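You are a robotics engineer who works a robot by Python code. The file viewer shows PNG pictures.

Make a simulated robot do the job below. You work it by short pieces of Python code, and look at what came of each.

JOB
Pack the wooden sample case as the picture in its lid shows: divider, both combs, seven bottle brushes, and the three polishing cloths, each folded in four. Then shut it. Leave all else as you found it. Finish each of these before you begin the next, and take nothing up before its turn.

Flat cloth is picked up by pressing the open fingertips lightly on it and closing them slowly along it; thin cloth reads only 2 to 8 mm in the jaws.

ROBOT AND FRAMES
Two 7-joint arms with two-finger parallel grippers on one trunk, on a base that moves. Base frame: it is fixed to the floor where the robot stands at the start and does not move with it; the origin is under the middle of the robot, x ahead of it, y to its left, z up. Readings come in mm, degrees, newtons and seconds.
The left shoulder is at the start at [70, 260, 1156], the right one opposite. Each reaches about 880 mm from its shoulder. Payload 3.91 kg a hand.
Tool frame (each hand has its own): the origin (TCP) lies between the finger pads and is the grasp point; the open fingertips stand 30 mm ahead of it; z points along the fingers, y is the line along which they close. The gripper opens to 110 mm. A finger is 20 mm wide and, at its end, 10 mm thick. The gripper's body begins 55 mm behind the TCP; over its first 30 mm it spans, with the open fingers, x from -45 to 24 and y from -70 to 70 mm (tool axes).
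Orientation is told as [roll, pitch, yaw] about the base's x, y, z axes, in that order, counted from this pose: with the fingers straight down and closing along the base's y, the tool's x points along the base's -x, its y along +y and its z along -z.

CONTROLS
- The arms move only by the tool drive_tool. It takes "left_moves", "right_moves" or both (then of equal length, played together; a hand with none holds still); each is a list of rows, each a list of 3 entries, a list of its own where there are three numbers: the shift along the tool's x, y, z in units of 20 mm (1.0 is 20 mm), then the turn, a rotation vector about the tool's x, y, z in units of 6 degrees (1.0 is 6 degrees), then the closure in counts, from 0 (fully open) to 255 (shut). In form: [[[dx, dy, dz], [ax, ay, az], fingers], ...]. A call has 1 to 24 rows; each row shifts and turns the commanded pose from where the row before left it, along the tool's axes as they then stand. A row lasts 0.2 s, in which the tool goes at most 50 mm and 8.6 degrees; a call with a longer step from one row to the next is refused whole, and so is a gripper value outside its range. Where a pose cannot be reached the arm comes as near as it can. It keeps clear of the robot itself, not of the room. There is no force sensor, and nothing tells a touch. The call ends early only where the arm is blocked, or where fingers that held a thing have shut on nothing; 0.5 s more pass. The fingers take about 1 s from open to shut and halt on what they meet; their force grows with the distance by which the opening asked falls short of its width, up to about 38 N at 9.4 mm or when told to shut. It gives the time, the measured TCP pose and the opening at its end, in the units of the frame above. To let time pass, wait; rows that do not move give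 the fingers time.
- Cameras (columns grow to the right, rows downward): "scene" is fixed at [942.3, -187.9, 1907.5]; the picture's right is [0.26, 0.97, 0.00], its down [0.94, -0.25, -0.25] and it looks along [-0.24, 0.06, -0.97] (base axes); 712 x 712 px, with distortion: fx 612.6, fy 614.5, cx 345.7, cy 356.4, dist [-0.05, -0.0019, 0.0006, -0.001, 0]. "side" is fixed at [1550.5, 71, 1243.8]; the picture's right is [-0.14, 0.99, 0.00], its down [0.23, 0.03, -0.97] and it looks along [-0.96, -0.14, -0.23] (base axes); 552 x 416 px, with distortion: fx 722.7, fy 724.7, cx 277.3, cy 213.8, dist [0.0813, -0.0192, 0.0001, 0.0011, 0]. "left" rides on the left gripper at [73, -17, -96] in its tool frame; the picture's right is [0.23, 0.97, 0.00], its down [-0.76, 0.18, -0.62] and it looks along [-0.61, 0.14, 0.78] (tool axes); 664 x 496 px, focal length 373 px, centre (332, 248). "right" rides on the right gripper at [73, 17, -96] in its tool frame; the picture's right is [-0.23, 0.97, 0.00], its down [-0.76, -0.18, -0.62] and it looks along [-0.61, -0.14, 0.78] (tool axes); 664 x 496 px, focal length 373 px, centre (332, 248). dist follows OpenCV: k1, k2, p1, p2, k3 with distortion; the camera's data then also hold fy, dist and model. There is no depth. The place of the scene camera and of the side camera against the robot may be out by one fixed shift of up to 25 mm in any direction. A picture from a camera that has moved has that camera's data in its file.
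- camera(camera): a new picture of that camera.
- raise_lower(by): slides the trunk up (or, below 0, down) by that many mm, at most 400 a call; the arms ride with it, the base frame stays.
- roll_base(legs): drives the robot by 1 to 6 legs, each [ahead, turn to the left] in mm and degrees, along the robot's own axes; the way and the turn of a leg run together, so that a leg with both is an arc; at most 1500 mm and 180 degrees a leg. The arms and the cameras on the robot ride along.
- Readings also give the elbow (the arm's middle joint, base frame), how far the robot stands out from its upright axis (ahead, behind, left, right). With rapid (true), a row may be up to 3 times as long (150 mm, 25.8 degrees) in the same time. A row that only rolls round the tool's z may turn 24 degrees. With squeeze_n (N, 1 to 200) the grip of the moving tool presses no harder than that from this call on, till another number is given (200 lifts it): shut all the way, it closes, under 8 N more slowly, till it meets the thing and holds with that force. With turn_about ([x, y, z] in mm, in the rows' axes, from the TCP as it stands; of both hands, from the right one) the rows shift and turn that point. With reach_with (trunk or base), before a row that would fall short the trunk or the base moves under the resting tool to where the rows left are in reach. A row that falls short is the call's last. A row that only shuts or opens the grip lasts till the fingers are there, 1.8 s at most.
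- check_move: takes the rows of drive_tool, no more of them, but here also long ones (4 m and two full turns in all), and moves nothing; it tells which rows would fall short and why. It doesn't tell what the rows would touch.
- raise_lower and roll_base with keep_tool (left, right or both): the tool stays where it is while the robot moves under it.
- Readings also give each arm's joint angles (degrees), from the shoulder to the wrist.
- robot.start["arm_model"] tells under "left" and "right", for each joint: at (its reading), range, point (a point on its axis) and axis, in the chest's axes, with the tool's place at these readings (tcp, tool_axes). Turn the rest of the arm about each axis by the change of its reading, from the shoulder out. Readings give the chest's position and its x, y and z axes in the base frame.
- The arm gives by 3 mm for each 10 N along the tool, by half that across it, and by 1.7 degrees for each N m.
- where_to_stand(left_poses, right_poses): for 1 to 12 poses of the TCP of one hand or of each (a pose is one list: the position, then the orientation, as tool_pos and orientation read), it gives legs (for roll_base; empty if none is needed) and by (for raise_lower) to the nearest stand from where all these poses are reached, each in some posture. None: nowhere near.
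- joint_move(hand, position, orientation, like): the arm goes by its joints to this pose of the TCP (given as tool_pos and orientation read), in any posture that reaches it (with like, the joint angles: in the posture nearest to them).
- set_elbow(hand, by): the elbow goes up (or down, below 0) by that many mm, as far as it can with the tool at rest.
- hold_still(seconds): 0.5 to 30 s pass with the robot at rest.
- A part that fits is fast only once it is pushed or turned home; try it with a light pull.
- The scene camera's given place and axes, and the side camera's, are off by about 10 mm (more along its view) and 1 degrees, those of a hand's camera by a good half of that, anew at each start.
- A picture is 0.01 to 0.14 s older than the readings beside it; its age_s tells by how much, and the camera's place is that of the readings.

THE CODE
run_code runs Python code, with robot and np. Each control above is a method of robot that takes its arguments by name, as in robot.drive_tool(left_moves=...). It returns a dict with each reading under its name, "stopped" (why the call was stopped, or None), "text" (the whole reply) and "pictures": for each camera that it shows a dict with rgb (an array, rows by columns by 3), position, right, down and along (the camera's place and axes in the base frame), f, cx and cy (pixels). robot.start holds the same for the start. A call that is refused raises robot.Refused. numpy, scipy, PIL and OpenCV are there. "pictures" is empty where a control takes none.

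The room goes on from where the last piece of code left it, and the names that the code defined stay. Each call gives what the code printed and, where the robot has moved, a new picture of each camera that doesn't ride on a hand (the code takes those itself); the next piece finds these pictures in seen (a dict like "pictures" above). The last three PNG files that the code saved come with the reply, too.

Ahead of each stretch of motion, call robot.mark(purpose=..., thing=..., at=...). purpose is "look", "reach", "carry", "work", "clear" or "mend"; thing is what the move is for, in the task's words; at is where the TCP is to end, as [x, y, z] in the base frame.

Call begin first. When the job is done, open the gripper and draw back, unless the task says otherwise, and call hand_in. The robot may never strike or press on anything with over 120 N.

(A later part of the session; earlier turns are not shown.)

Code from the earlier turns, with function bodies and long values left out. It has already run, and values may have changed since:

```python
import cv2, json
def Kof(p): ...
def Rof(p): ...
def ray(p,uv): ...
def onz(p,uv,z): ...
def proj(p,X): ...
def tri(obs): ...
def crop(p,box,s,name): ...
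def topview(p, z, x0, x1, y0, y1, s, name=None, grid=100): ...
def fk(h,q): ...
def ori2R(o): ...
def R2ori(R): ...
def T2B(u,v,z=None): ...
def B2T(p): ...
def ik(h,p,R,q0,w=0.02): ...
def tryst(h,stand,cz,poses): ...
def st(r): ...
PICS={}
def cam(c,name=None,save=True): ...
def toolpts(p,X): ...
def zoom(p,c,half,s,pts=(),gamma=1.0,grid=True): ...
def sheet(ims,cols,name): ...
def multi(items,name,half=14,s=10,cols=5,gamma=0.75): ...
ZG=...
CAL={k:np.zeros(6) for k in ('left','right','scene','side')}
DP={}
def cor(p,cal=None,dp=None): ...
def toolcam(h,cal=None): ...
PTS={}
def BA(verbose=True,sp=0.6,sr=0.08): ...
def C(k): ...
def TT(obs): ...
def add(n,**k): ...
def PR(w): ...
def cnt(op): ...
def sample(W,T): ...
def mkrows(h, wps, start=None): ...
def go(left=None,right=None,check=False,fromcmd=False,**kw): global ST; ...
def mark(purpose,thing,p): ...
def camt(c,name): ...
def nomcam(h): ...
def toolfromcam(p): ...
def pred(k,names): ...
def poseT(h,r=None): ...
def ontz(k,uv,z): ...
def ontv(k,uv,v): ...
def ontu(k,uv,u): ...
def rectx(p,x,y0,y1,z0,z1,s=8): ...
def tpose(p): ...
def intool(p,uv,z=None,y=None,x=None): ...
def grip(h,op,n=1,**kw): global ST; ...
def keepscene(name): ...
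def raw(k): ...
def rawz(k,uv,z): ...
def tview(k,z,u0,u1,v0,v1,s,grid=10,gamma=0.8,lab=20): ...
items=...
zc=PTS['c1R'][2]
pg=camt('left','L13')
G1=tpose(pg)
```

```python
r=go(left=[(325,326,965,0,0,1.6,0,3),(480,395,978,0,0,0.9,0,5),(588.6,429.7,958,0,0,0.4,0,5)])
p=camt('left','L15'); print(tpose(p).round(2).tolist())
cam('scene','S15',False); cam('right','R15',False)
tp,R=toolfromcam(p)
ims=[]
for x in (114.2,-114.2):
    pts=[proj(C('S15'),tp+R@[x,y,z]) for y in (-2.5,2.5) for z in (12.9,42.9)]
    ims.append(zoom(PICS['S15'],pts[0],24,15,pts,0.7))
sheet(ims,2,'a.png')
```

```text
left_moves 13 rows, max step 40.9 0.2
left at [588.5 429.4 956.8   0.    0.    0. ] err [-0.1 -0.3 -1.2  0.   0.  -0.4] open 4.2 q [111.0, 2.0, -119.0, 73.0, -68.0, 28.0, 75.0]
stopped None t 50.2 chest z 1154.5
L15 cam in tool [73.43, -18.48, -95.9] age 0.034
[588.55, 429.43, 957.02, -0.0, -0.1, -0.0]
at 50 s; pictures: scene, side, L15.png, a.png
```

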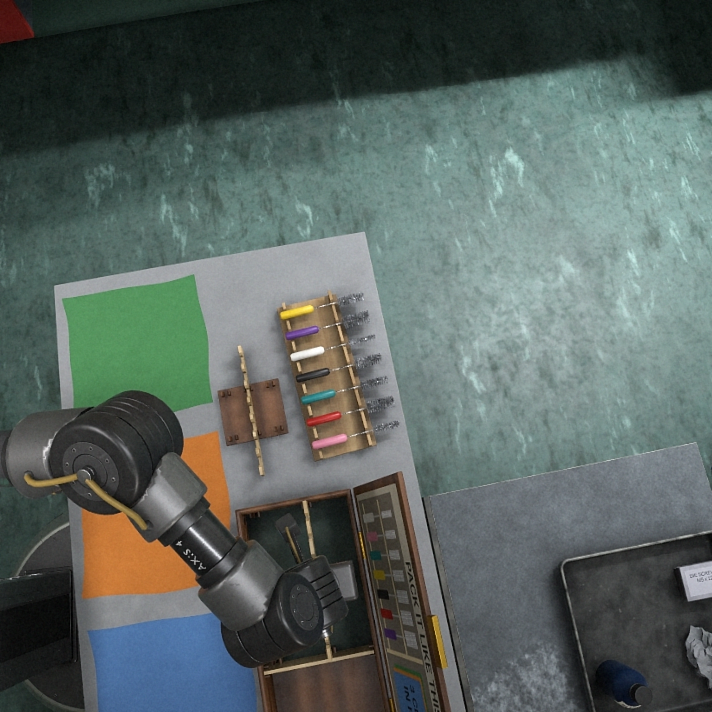

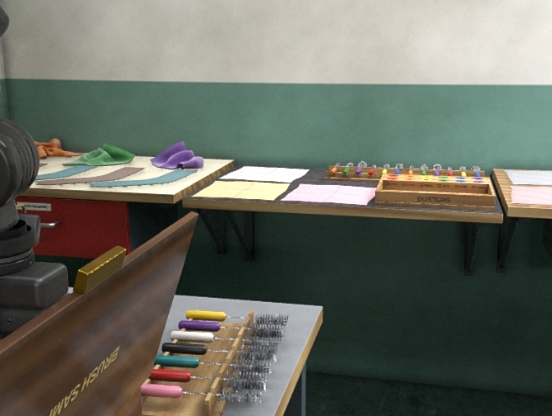

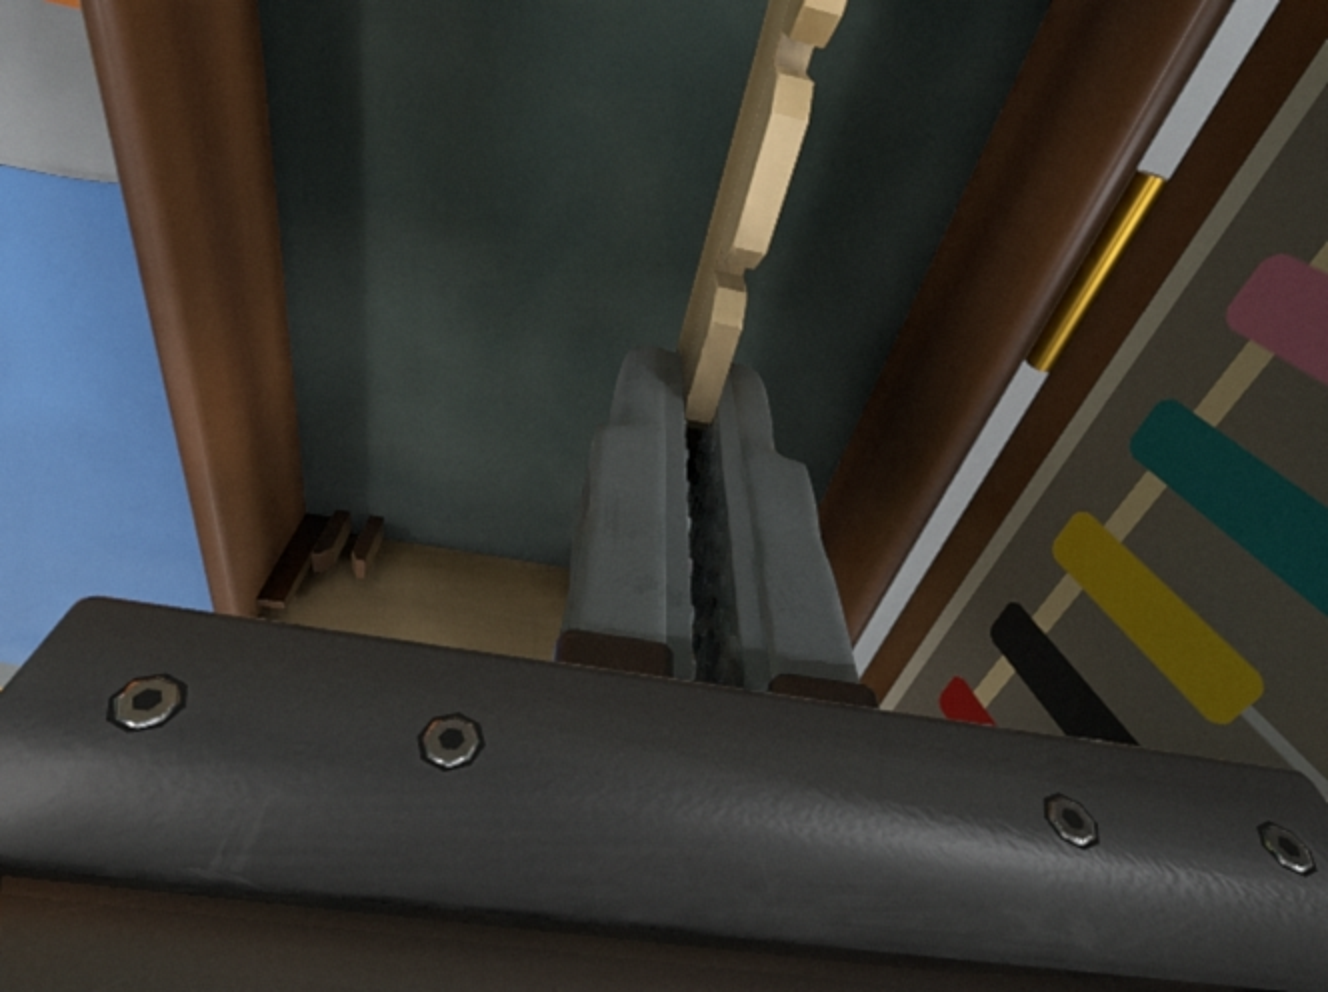

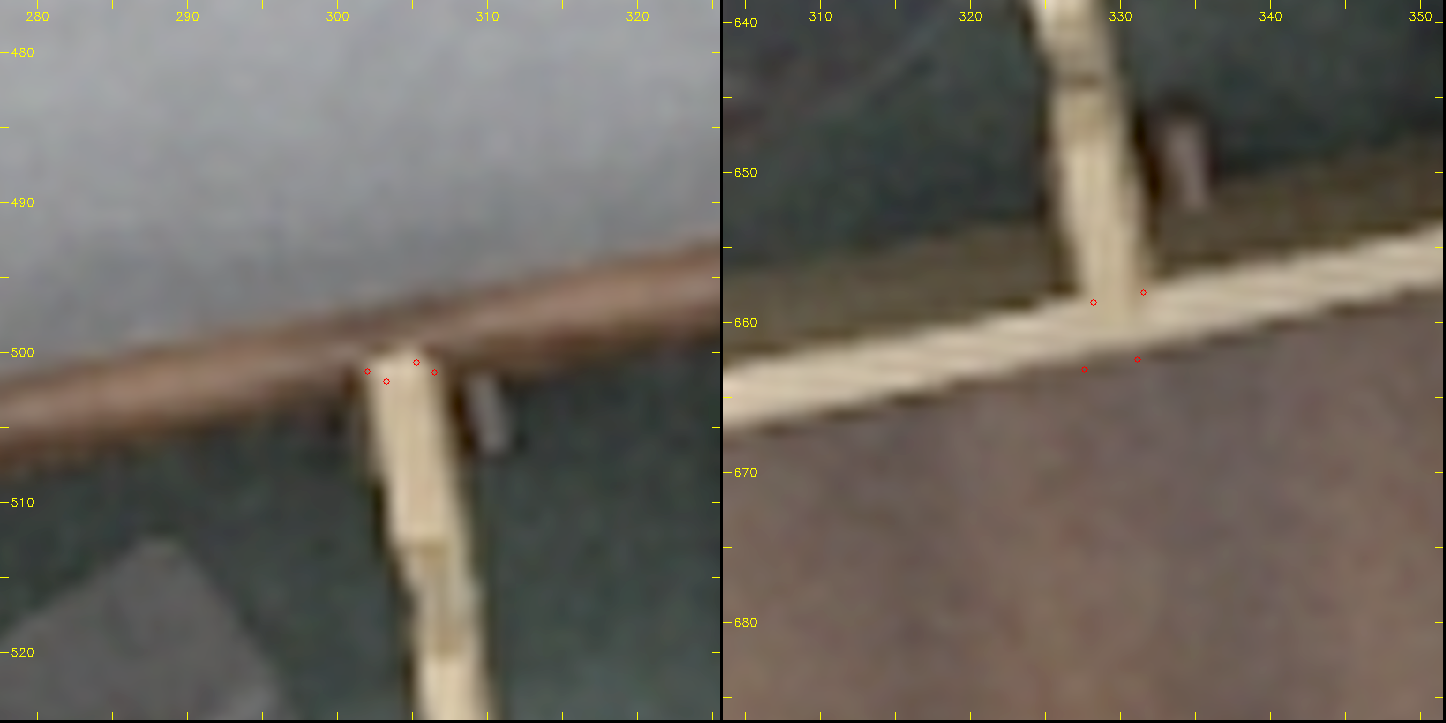

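```python
ztop=957.02-12.9
def prof(k,z,u0,u1,v,w=1.5,du=0.25):
    us=np.arange(u0,u1,du); out=[]
    for dv in np.linspace(-w,w,5):
        P=np.array([T2B(u,v+dv,z) for u in us]); uv=proj(C(k),P).astype(np.float32)
        out.append(cv2.remap(PICS[k]['rgb'].astype(np.float32),uv[None,:,0],uv[None,:,1],cv2.INTER_CUBIC)[0])
    return us,np.mean(out,0)
import matplotlib; matplotlib.use('Agg'); import matplotlib.pyplot as plt
fig,ax=plt.subplots(2,2,figsize=(14,9))
us,a=prof('S15',ztop,462,490,429.4,1.0); ax[0,0].plot(us,a[:,1],label='comb top')
for k in ('S15','S12'):
    us,a=prof(k,906,458,490,395,10); ax[0,0].plot(us,a[:,0],label='rim '+k)
us,a=prof('S15',ztop,690,715,429.4,1.0); ax[0,1].plot(us,a[:,1],label='comb top')
us,a=prof('S15',903.5,690,715,455,8); ax[0,1].plot(us,a[:,1],label='divider')
us,a=prof('S12',854.1,178,200,314.2,1.0); ax[1,0].plot(us,a[:,1],label='comb in rack')
us,a=prof('S12',854.1,405,427,320.8,1.0); ax[1,1].plot(us,a[:,1],label='comb in rack')
for x in ax.ravel(): x.grid(); x.legend()
plt.savefig('a.png'); plt.close()
multi(pred('L15',['cFrontR_f','cFrontR_b','b2']),'b.png',cols=3,s=14,gamma=0.6); print(pred('L15',['cFrontR_f','cFrontR_b','b2']))
```

```text
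Traceback (most recent call last):
  File "code42", line 9, in <module>
    import matplotlib; matplotlib.use('Agg'); import matplotlib.pyplot as plt
    ^^^^^^^^^^^^^^^^^
ModuleNotFoundError: No module named 'matplotlib'
at 50 s; pictures: none, as the robot has not moved
```

```python
def pp(lab,us,a,step=2): print(lab,' '.join(f'{u:.1f}:{x:.0f}' for u,x in zip(us[::step],a[::step])))
us,a=prof('S15',ztop,468,478,429.4,1.0); pp('comb L',us,a[:,1])
us,a=prof('S15',906,462,480,395,10); pp('rim R',us,a[:,0]); pp('rim B',us,a[:,2])
us,a=prof('S15',ztop,698,708,429.4,1.0); pp('comb R',us,a[:,1])
us,a=prof('S15',903.5,700,713,455,8); pp('divider',us,a[:,1])
us,a=prof('S12',854.1,183,194,314.2,1.0); pp('rack L',us,a[:,0]-a[:,2])
us,a=prof('S12',854.1,411,421,320.8,1.0); pp('rack R',us,a[:,0])
it=pred('L15',['cFrontR_f','cFrontR_b','b2'])+[('divfoot','L15',(240,278))]
multi(it,'b.png',cols=4,s=12,gamma=0.6); print(it)
```

```text
comb L 468.0:77 468.5:67 469.0:59 469.5:55 470.0:54 470.5:55 471.0:60 471.5:65 472.0:69 472.5:73 473.0:91 473.5:119 474.0:147 474.5:168 475.0:173 475.5:168 476.0:163 476.5:161 477.0:160 477.5:158
rim R 462.0:93 462.5:92 463.0:92 463.5:92 464.0:92 464.5:93 465.0:94 465.5:93 466.0:90 466.5:87 467.0:84 467.5:84 468.0:88 468.5:94 469.0:101 469.5:108 470.0:112 470.5:113 471.0:110 471.5:104 472.0:96 472.5:87 473.0:78 473.5:69 474.0:61 474.5:54 475.0:49 475.5:45 476.0:41 476.5:37 477.0:34 477.5:31 478.0:30 478.5:30 479.0:30 479.5:30
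rim B 462.0:95 462.5:95 463.0:94 463.5:94 464.0:92 464.5:91 465.0:88 465.5:83 466.0:75 466.5:65 467.0:57 467.5:52 468.0:52 468.5:55 469.0:60 469.5:66 470.0:69 470.5:71 471.0:69 471.5:64 472.0:56 472.5:49 473.0:41 473.5:34 474.0:28 474.5:25 475.0:23 475.5:23 476.0:24 476.5:24 477.0:24 477.5:25 478.0:27 478.5:29 479.0:30 479.5:31
comb R 698.0:152 698.5:152 699.0:152 699.5:153 700.0:154 700.5:141 701.0:120 701.5:97 702.0:74 702.5:63 703.0:58 703.5:56 704.0:59 704.5:62 705.0:63 705.5:63 706.0:62 706.5:61 707.0:59 707.5:60
divider 700.0:37 700.5:38 701.0:38 701.5:38 702.0:38 702.5:37 703.0:37 703.5:45 704.0:66 704.5:97 705.0:128 705.5:146 706.0:151 706.5:150 707.0:149 707.5:150 708.0:146 708.5:133 709.0:110 709.5:83 710.0:62 710.5:52 711.0:52 711.5:55 712.0:58 712.5:60
rack L 183.0:-7 183.5:-7 184.0:-6 184.5:-5 185.0:-4 185.5:-3 186.0:0 186.5:3 187.0:6 187.5:11 188.0:17 188.5:22 189.0:27 189.5:34 190.0:40 190.5:45 191.0:50 191.5:55 192.0:59 192.5:61 193.0:63 193.5:65
rack R 411.0:217 411.5:216 412.0:217 412.5:217 413.0:218 413.5:221 414.0:223 414.5:221 415.0:219 415.5:214 416.0:197 416.5:166 417.0:131 417.5:102 418.0:91 418.5:102 419.0:122 419.5:135 420.0:138 420.5:135
[('cFrontR_f', 'L15', array([160.1, 278.6])), ('cFrontR_b', 'L15', array([181.4, 282.9])), ('b2', 'L15', array([103.5,  93.5])), ('divfoot', 'L15', (240, 278))]
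at 50 s; pictures: b.png
```

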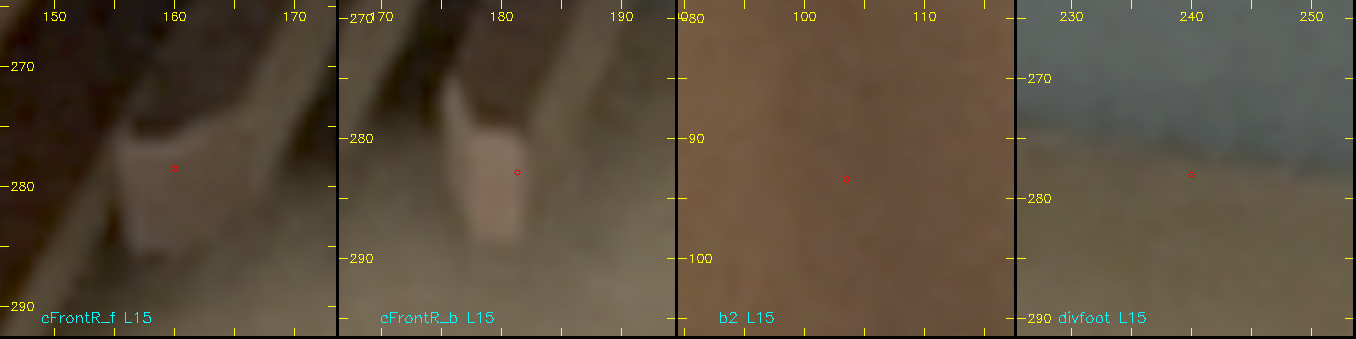

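```python
TG=(589.85,429.5)
r=go(left=[(TG[0],TG[1],953,0,0,0.42,0,1),(TG[0],TG[1],940,0,0,0.42,0,3)])
if poseT('left')[2]-940<1.5 and not r['stopped']:
    r=go(left=[(TG[0],TG[1],926,0,0,0.42,0,2),(TG[0],TG[1],913,0,0,0.42,0,3)])
    if poseT('left')[2]-913<1.5 and not r['stopped']:
        r=go(left=[(TG[0],TG[1],896.5,0,0,0.42,0,4)],fromcmd=True)
p=camt('left','L16'); print(tpose(p).round(2).tolist())
cam('scene','S16',False)
sheet([zoom(PICS['S16'],(305,505),24,15,gamma=0.7),zoom(PICS['S16'],(330,652),24,15,gamma=0.7)],2,'a.png')
```

```text
left_moves 4 rows, max step 5.0 0.4
left at [590.3 428.9 940.5   0.    0.    0.5] err [ 0.5 -0.6  0.5  0.   0.   0.1] open 4.2 q [109.0, 1.0, -119.0, 73.0, -68.0, 27.0, 76.0]
stopped None t 51.2 chest z 1154.5
left_moves 5 rows, max step 7.6 0.0
left at [589.7 429.2 913.2  -0.1   0.    0.4] err [-0.1 -0.3  0.2 -0.1  0.  -0. ] open 4.2 q [106.0, 1.0, -120.0, 72.0, -66.0, 24.0, 76.0]
stopped None t 52.7 chest z 1154.4
left_moves 4 rows, max step 5.0 0.0
left at [589.7 429.2 900.6   0.1   0.2   0.4] err [-0.1 -0.3  4.1  0.1  0.2 -0. ] open 4.2 q [105.0, 1.0, -120.0, 72.0, -66.0, 23.0, 76.0]
stopped None t 53.9 chest z 1154.6
L16 cam in tool [73.45, -18.37, -95.78] age 0.038
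[589.81, 429.25, 900.71, 0.04, 0.08, 0.4]
at 54 s; pictures: scene, side, L16.png, a.png
```

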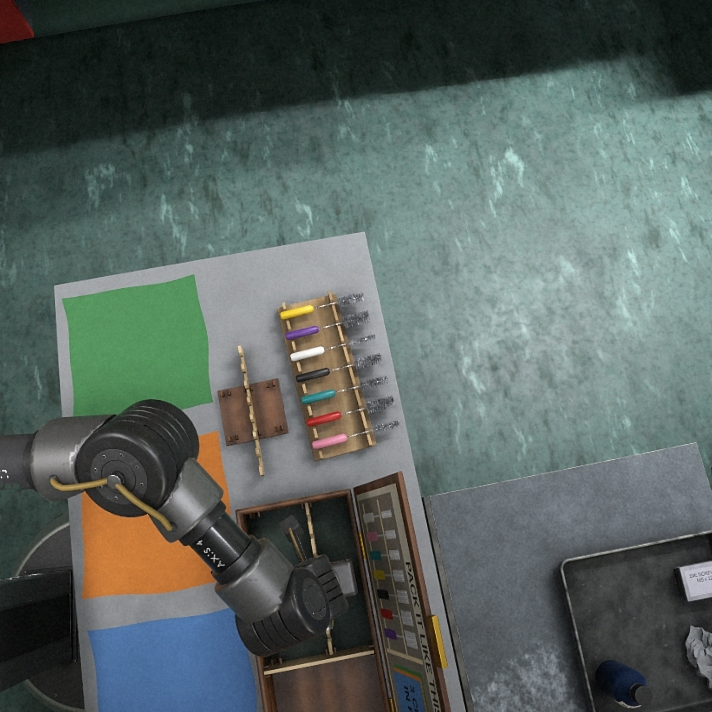

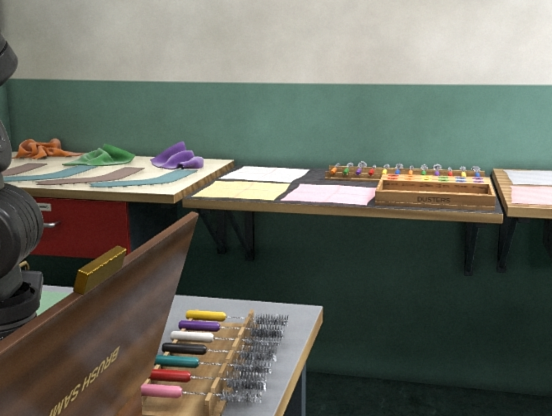

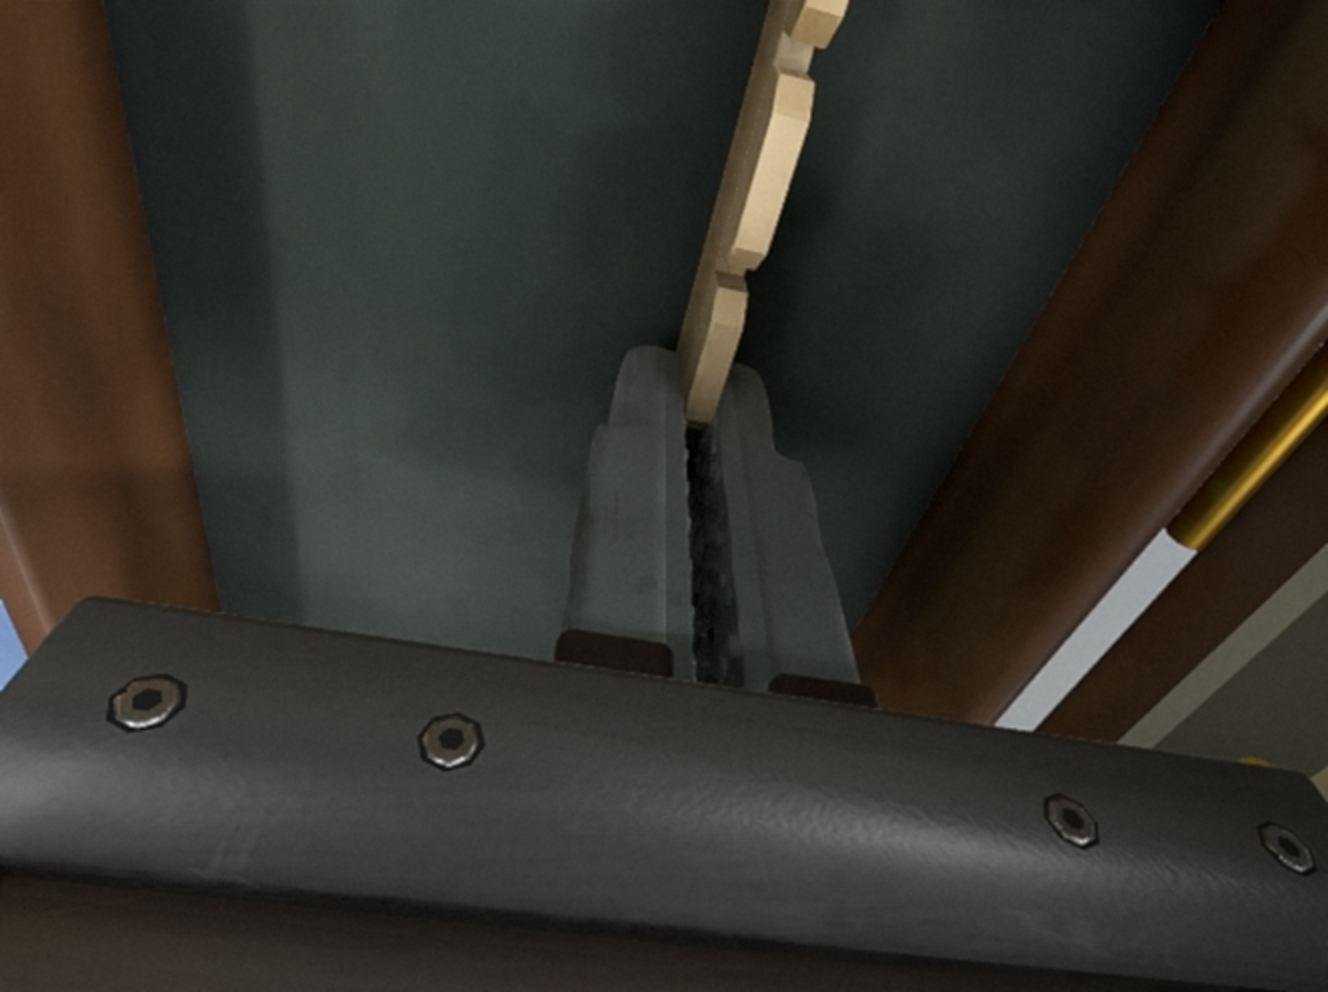

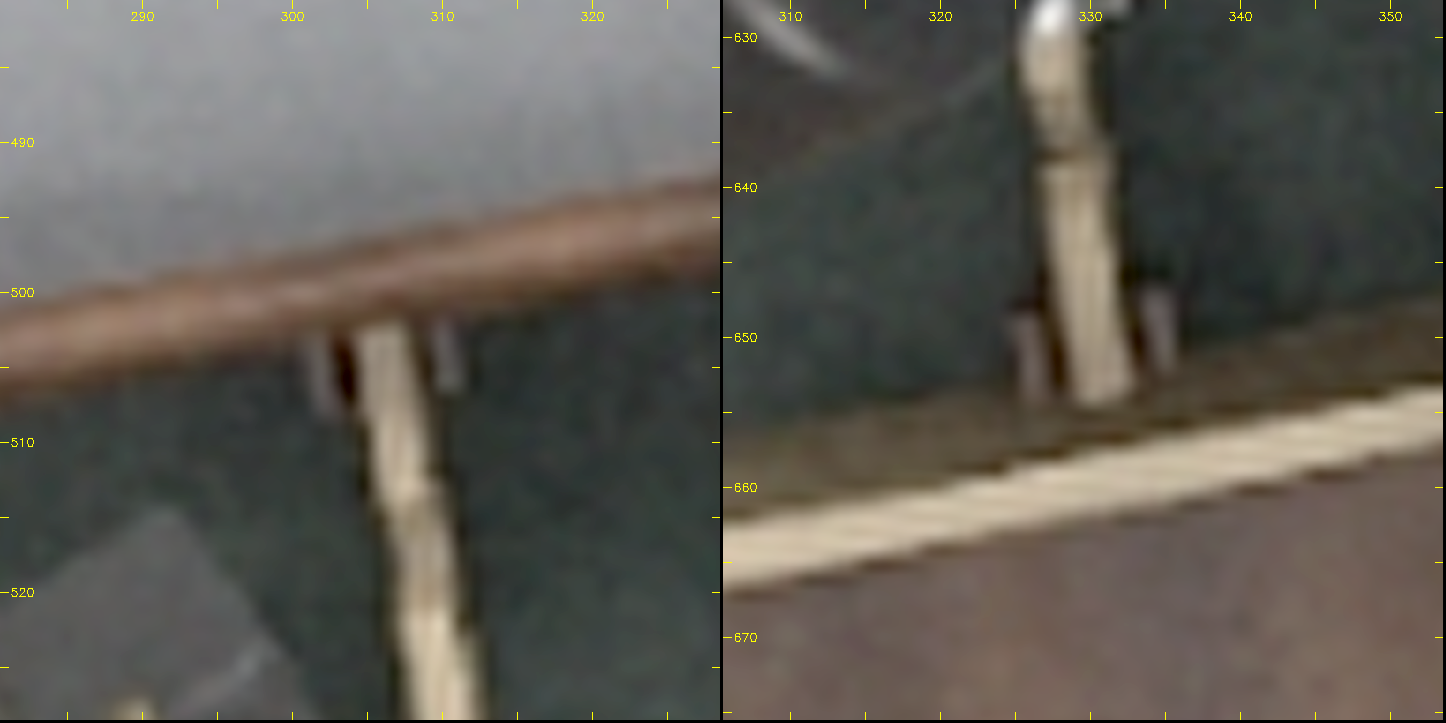

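```python
mark('clear','comb with narrow notches',(585,425,950))
r=go(left=[(TG[0],TG[1],900.5,0,0,0.42,16,1),(TG[0],TG[1],900.7,0,0,0.42,16,1),(TG[0]-2,TG[1]-1,935,0,0,0.42,20,2),(560,420,962,0,0,0.5,22,2)],fromcmd=True)
p=camt('left','L17')
mark('reach','comb with wide notches',(288.2,356.7,874.2))
r=go(left=[(400,382,962,0,0,1.2,22,5),(288.2,356.7,912,0,0,1.75,22,5)],fromcmd=True)
p=camt('left','L18'); print(tpose(p).round(2).tolist()); cam('scene','S18',False)
sheet([tview(k,854.2,175,425,335,380,5.6) for k in ('L18','S18','S16')],1,'a.png')
```

```text
left_moves 6 rows, max step 21.0 0.0
left at [559.9 420.  962.2   0.1   0.1   0.3] err [-0.1 -0.   0.2  0.1  0.1 -0.2] open 21.0 q [112.0, 6.0, -118.0, 80.0, -69.0, 26.0, 77.0]
stopped None t 55.5 chest z 1154.8
L17 cam in tool [73.26, -18.39, -95.9] age 0.023
left_moves 10 rows, max step 37.5 0.2
left at [288.1 356.5 912.4  -0.1   0.    1.8] err [-0.1 -0.2  0.4 -0.1  0.   0.1] open 21.0 q [115.0, 46.0, -126.0, 106.0, -68.0, 12.0, 63.0]
stopped None t 58.0 chest z 1155.8
L18 cam in tool [73.56, -18.61, -95.77] age 0.026
[288.07, 356.29, 912.51, -0.13, -0.12, 1.82]
at 58 s; pictures: scene, side, L17.png, L18.png, a.png
```

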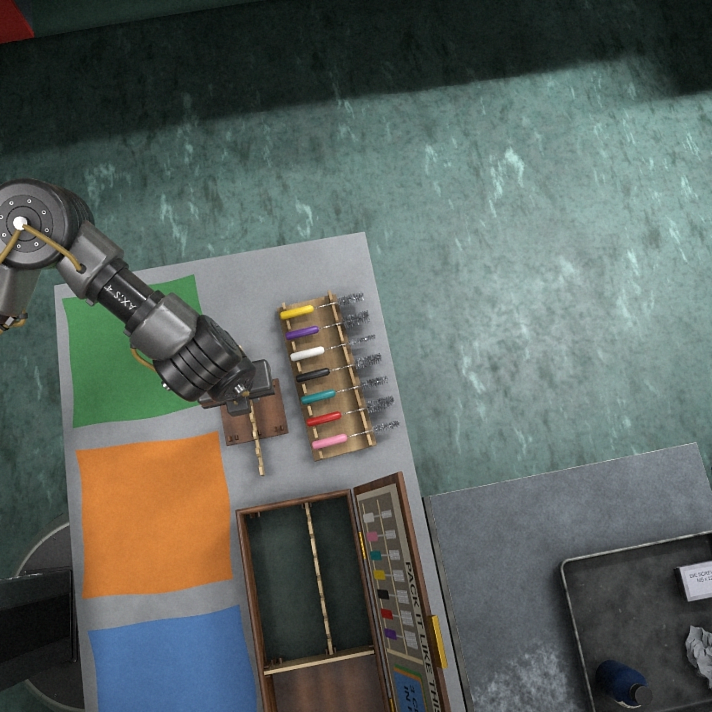

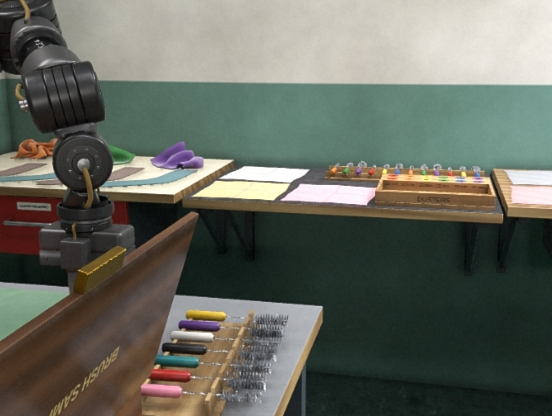

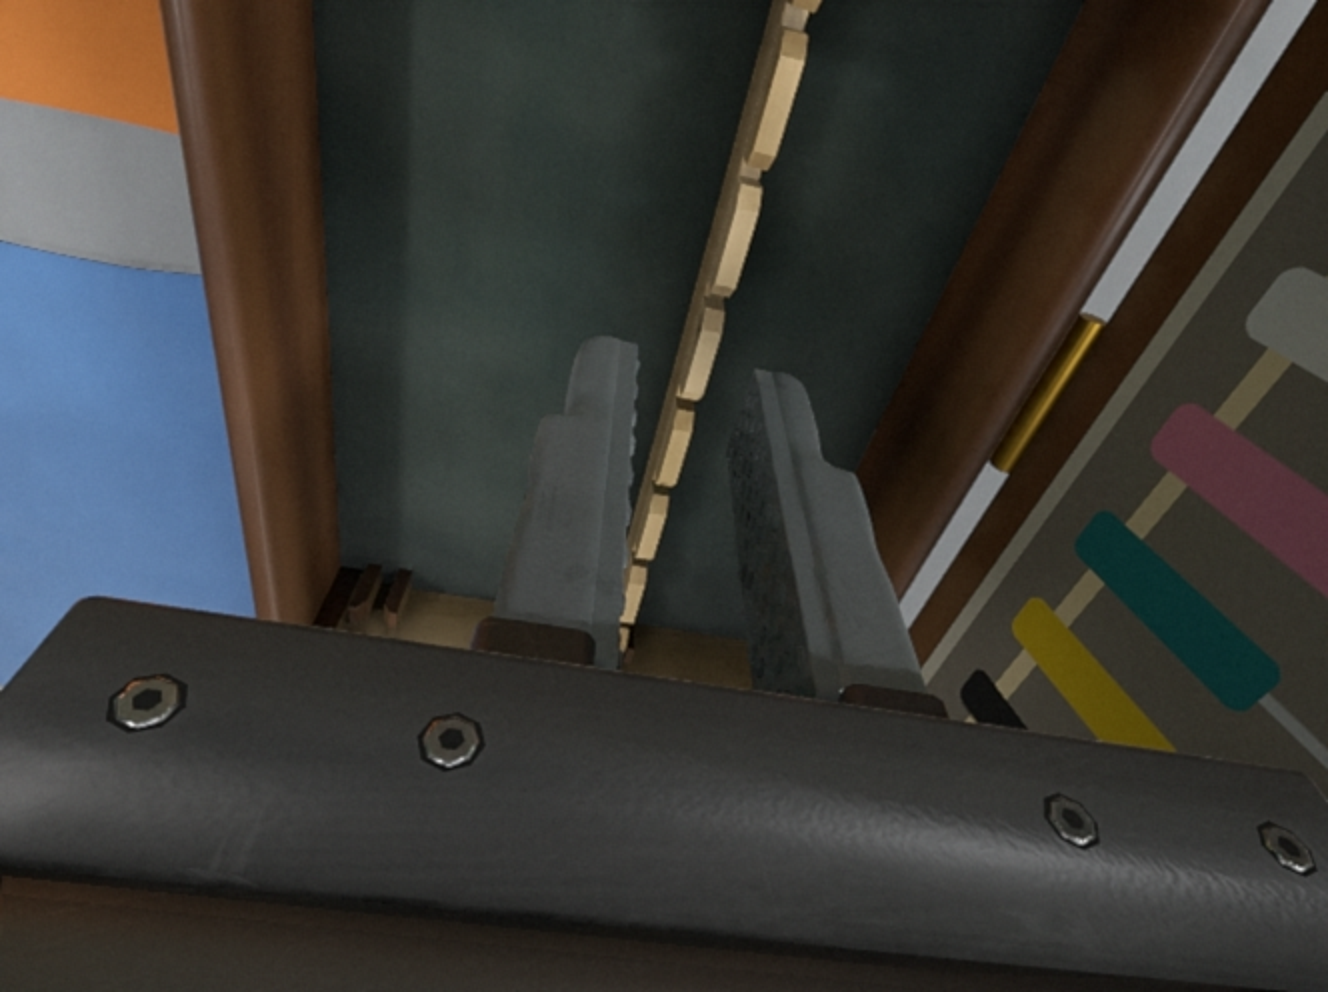

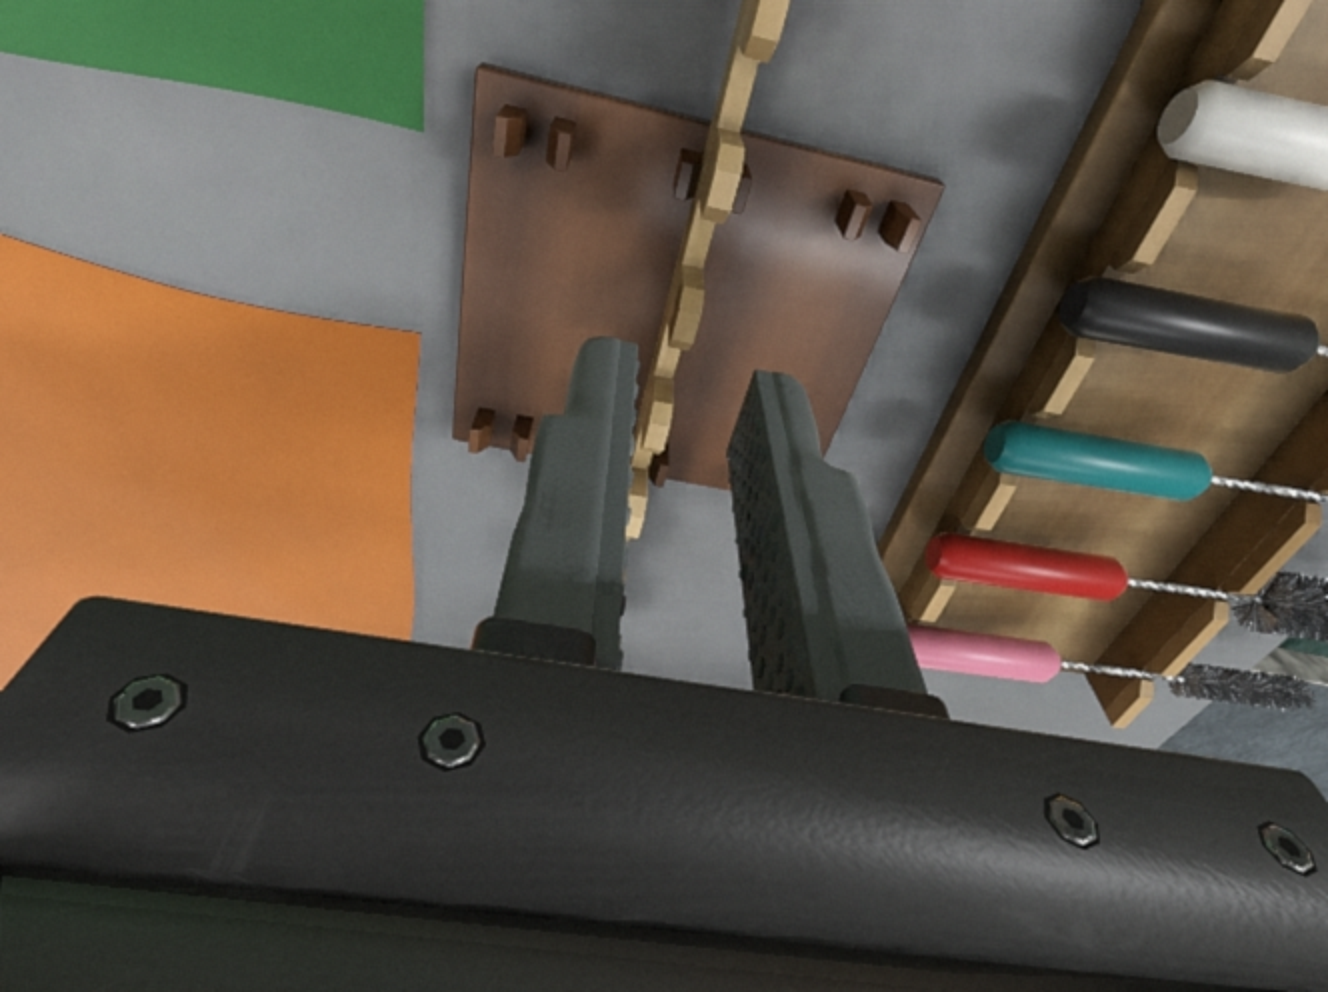

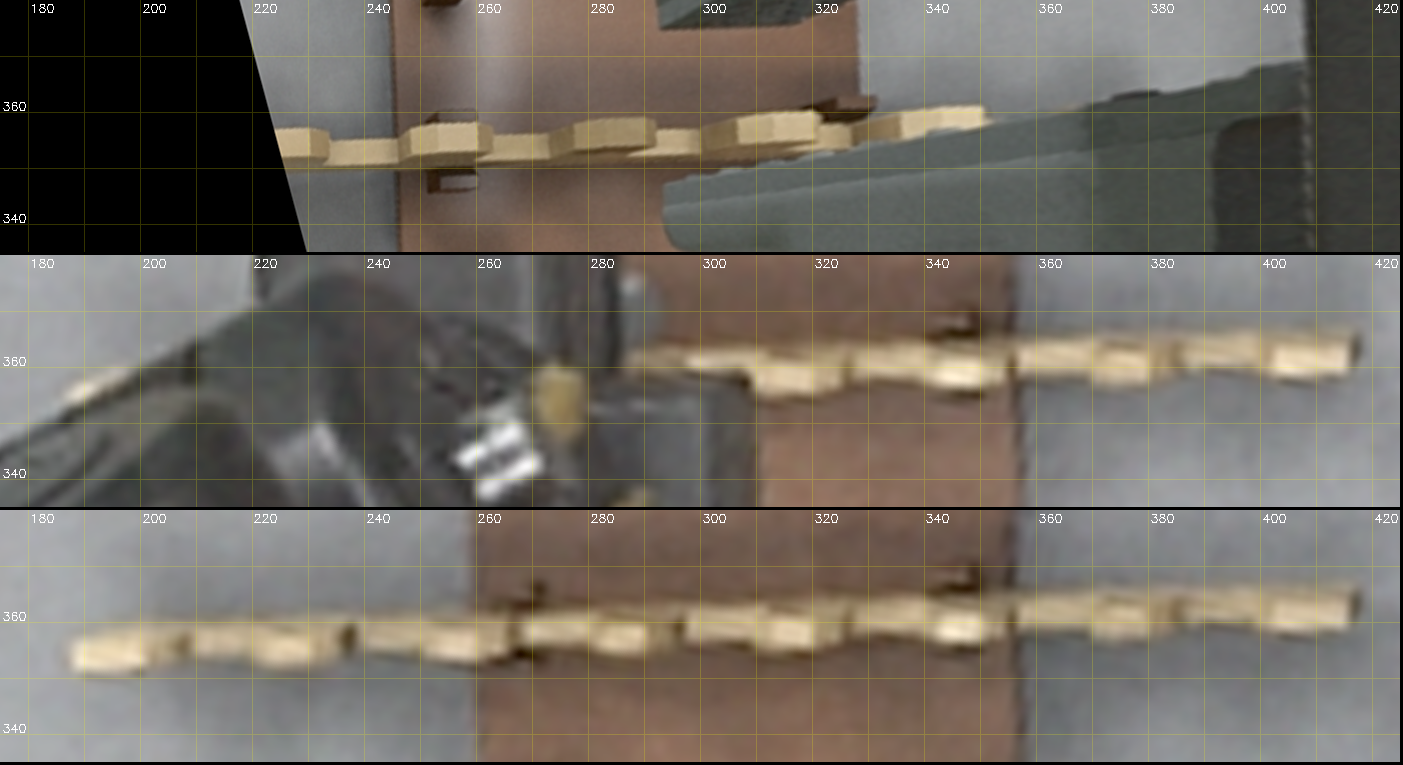

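```python
r=go(left=[(287.3,356.6,874,0,0,1.75,21,3)])
grip('left',0)
pg=camt('left','L19'); G2=tpose(pg); print(G2.round(2).tolist())
mark('carry','comb with wide notches',(575.2,345.4,907.7))
r=go(left=[(287.3,356.6,905,0,0,1.75,0,2),(312,356,968,0,0,1.6,0,3),(460,351,982,0,0,0.9,0,5),(575.2,345.5,964,0,0,0.35,0,5)],fromcmd=True)
p=camt('left','L20'); print(tpose(p).round(2).tolist()); cam('scene','S20',False)
t=tpose(p); ztop=t[2]-(G2[2]-854.2)
us,a=prof('S20',ztop,468,480,t[1]-0.6,1.0); pp('comb L',us,a[:,1])
us,a=prof('S20',ztop,698,708,t[1]+0.8,1.0); pp('comb R',us,a[:,1])
us,a=prof('S20',903.5,700,713,375,8); pp('divider',us,a[:,1])
sheet([tview('S20',ztop,460,720,320,375,5.4)],1,'a.png')
```

```text
left_moves 3 rows, max step 15.7 0.0
left at [287.6 357.2 873.5  -0.1   0.    1.9] err [ 0.3  0.6 -0.5 -0.1 -0.   0.2] open 21.0 q [109.0, 46.0, -125.0, 104.0, -67.0, 8.0, 62.0]
stopped None t 59.0 chest z 1154.5
left open 3.8 [287.3 356.4 874.   -0.1   0.    1.9] None
L19 cam in tool [73.4, -18.37, -95.97] age 0.028
[287.38, 356.39, 874.26, -0.14, -0.08, 1.87]
left_moves 15 rows, max step 34.9 0.2
left at [576.2 345.8 963.8   0.2  -0.1   0.4] err [ 1.   0.3 -0.2  0.2 -0.1  0.1] open 3.8 q [114.0, 9.0, -112.0, 99.0, -68.0, 20.0, 93.0]
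stopped None t 63.5 chest z 1155.6
L20 cam in tool [73.44, -18.34, -95.89] age 0.032
[576.31, 345.79, 963.92, 0.18, -0.21, 0.35]
comb L 468.0:101 468.5:93 469.0:83 469.5:75 470.0:71 470.5:75 471.0:84 471.5:92 472.0:98 472.5:100 473.0:94 473.5:75 474.0:57 474.5:60 475.0:89 475.5:131 476.0:172 476.5:195 477.0:201 477.5:204 478.0:203 478.5:199 479.0:197 479.5:199
comb R 698.0:151 698.5:153 699.0:155 699.5:155 700.0:156 700.5:155 701.0:155 701.5:154 702.0:146 702.5:141 703.0:133 703.5:107 704.0:72 704.5:38 705.0:19 705.5:22 706.0:26 706.5:27 707.0:29 707.5:31
divider 700.0:60 700.5:62 701.0:63 701.5:63 702.0:63 702.5:62 703.0:60 703.5:62 704.0:71 704.5:92 705.0:121 705.5:150 706.0:168 706.5:173 707.0:169 707.5:166 708.0:168 708.5:167 709.0:153 709.5:126 710.0:92 710.5:66 711.0:55 711.5:55 712.0:57 712.5:59
at 64 s; pictures: scene, side, L19.png, L20.png, a.png
```

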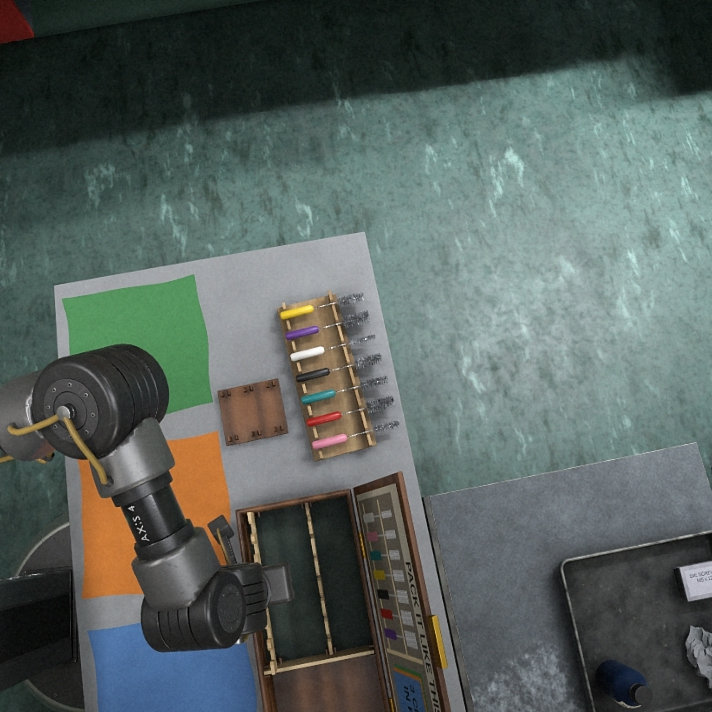

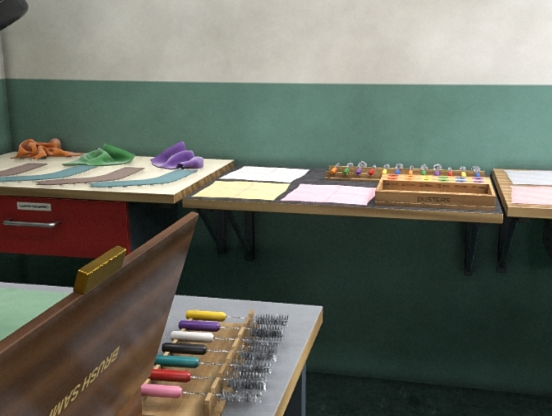

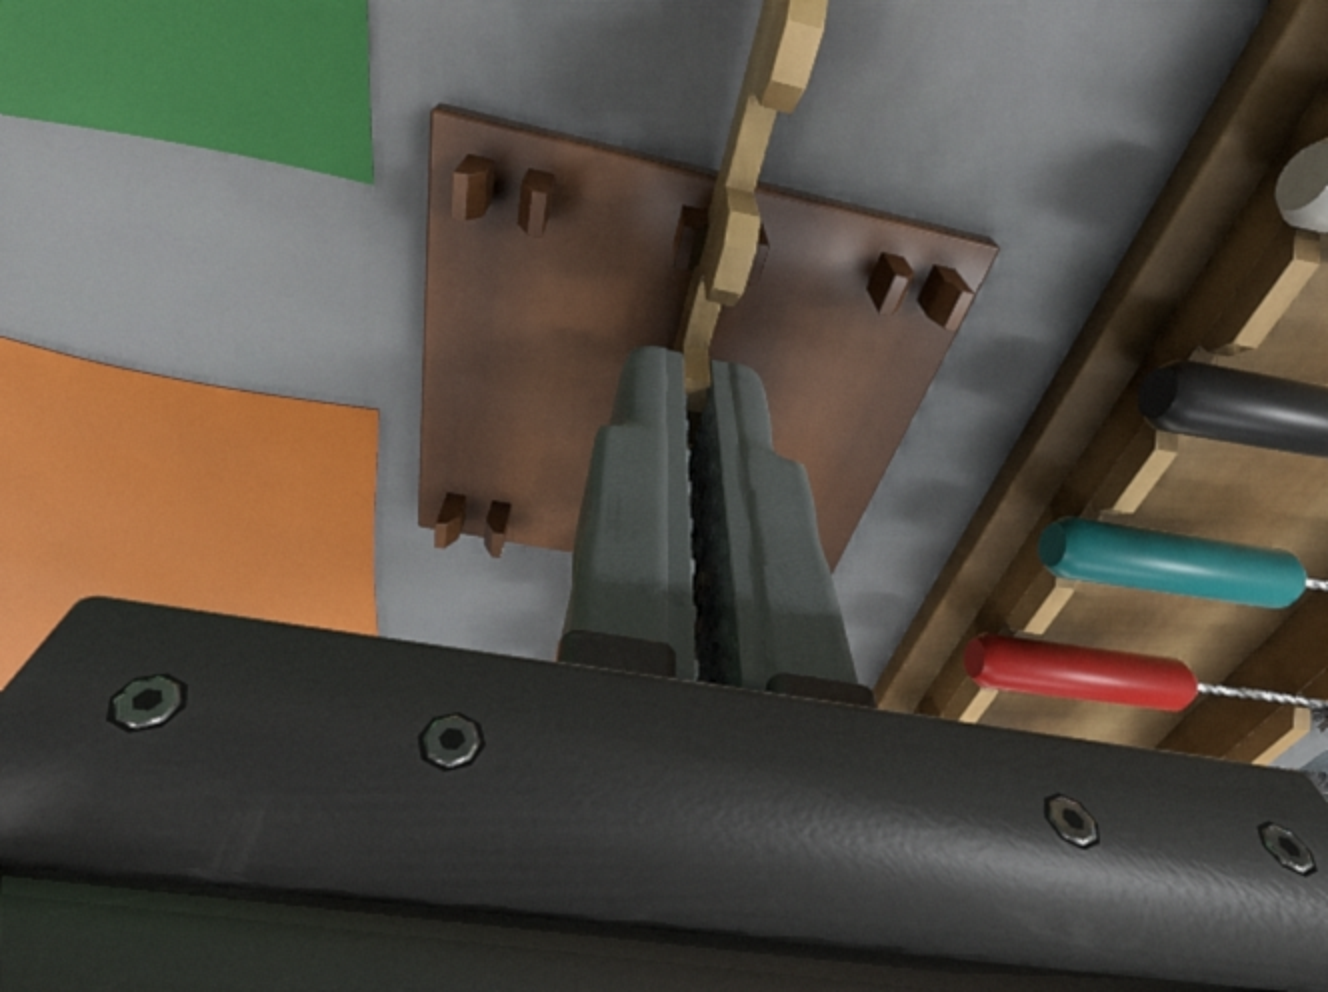

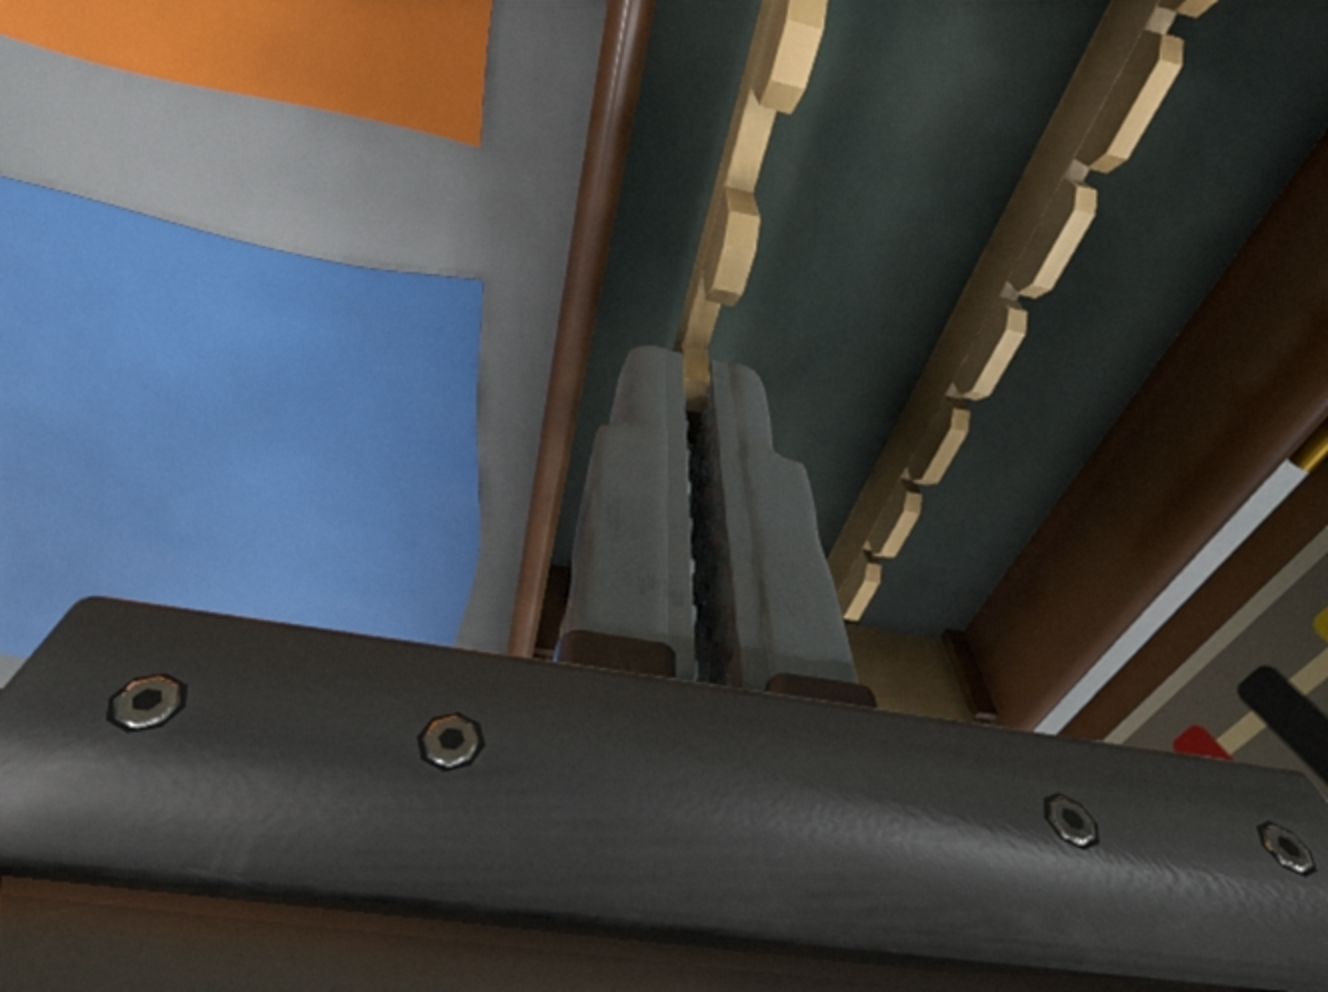

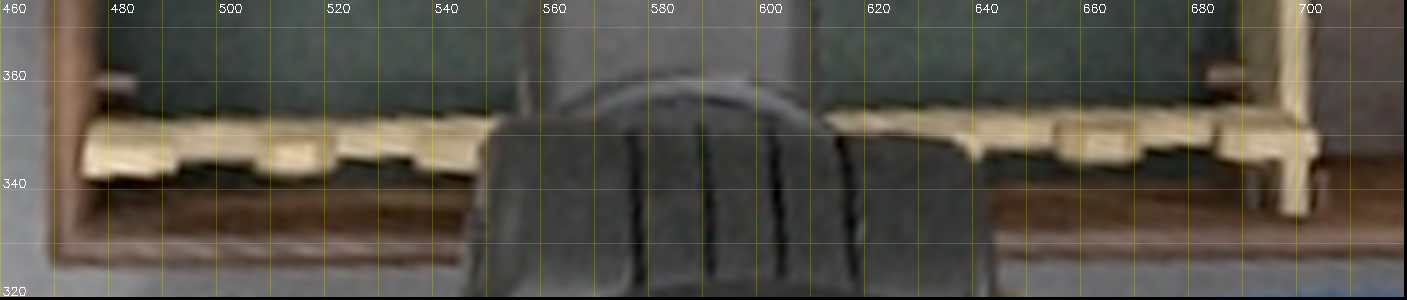

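```python
TG=(575.8,345.5)
r=go(left=[(TG[0],TG[1],960,0,0,0.35,0,1),(TG[0],TG[1],947,0,0,0.35,0,3)])
if poseT('left')[2]-947<1.5 and not r['stopped']:
    r=go(left=[(TG[0],TG[1],933,0,0,0.35,0,2),(TG[0],TG[1],920,0,0,0.35,0,3)])
    if poseT('left')[2]-920<1.5 and not r['stopped']:
        r=go(left=[(TG[0],TG[1],904.5,0,0,0.35,0,4)],fromcmd=True)
p=camt('left','L21'); print(tpose(p).round(2).tolist())
cam('scene','S21',False)
sheet([zoom(PICS['S21'],(254,515),24,15,gamma=0.7),zoom(PICS['S21'],(274,662),24,15,gamma=0.7)],2,'a.png')
```

```text
left_moves 4 rows, max step 5.0 0.2
left at [575.2 345.9 946.6  -0.3  -0.1   0.4] err [-0.6  0.4 -0.4 -0.3 -0.1  0.1] open 3.8 q [112.0, 9.0, -113.0, 98.0, -68.0, 19.0, 93.0]
stopped None t 64.7 chest z 1155.6
left_moves 5 rows, max step 7.2 0.2
left at [575.8 344.9 920.3   0.1   0.3   0.2] err [-0.  -0.6  0.3  0.1  0.3 -0.1] open 3.8 q [109.0, 9.0, -114.0, 98.0, -67.0, 15.0, 93.0]
stopped None t 65.9 chest z 1155.6
left_moves 4 rows, max step 4.7 0.0
left at [575.9 344.8 907.3   0.4   0.3   0.3] err [ 0.1 -0.7  2.8  0.4  0.3 -0. ] open 3.8 q [107.0, 8.0, -115.0, 98.0, -66.0, 14.0, 93.0]
stopped None t 67.0 chest z 1155.7
L21 cam in tool [73.46, -18.38, -95.95] age 0.035
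[575.97, 344.78, 907.57, 0.33, 0.18, 0.28]
at 67 s; pictures: scene, side, L21.png, a.png
```

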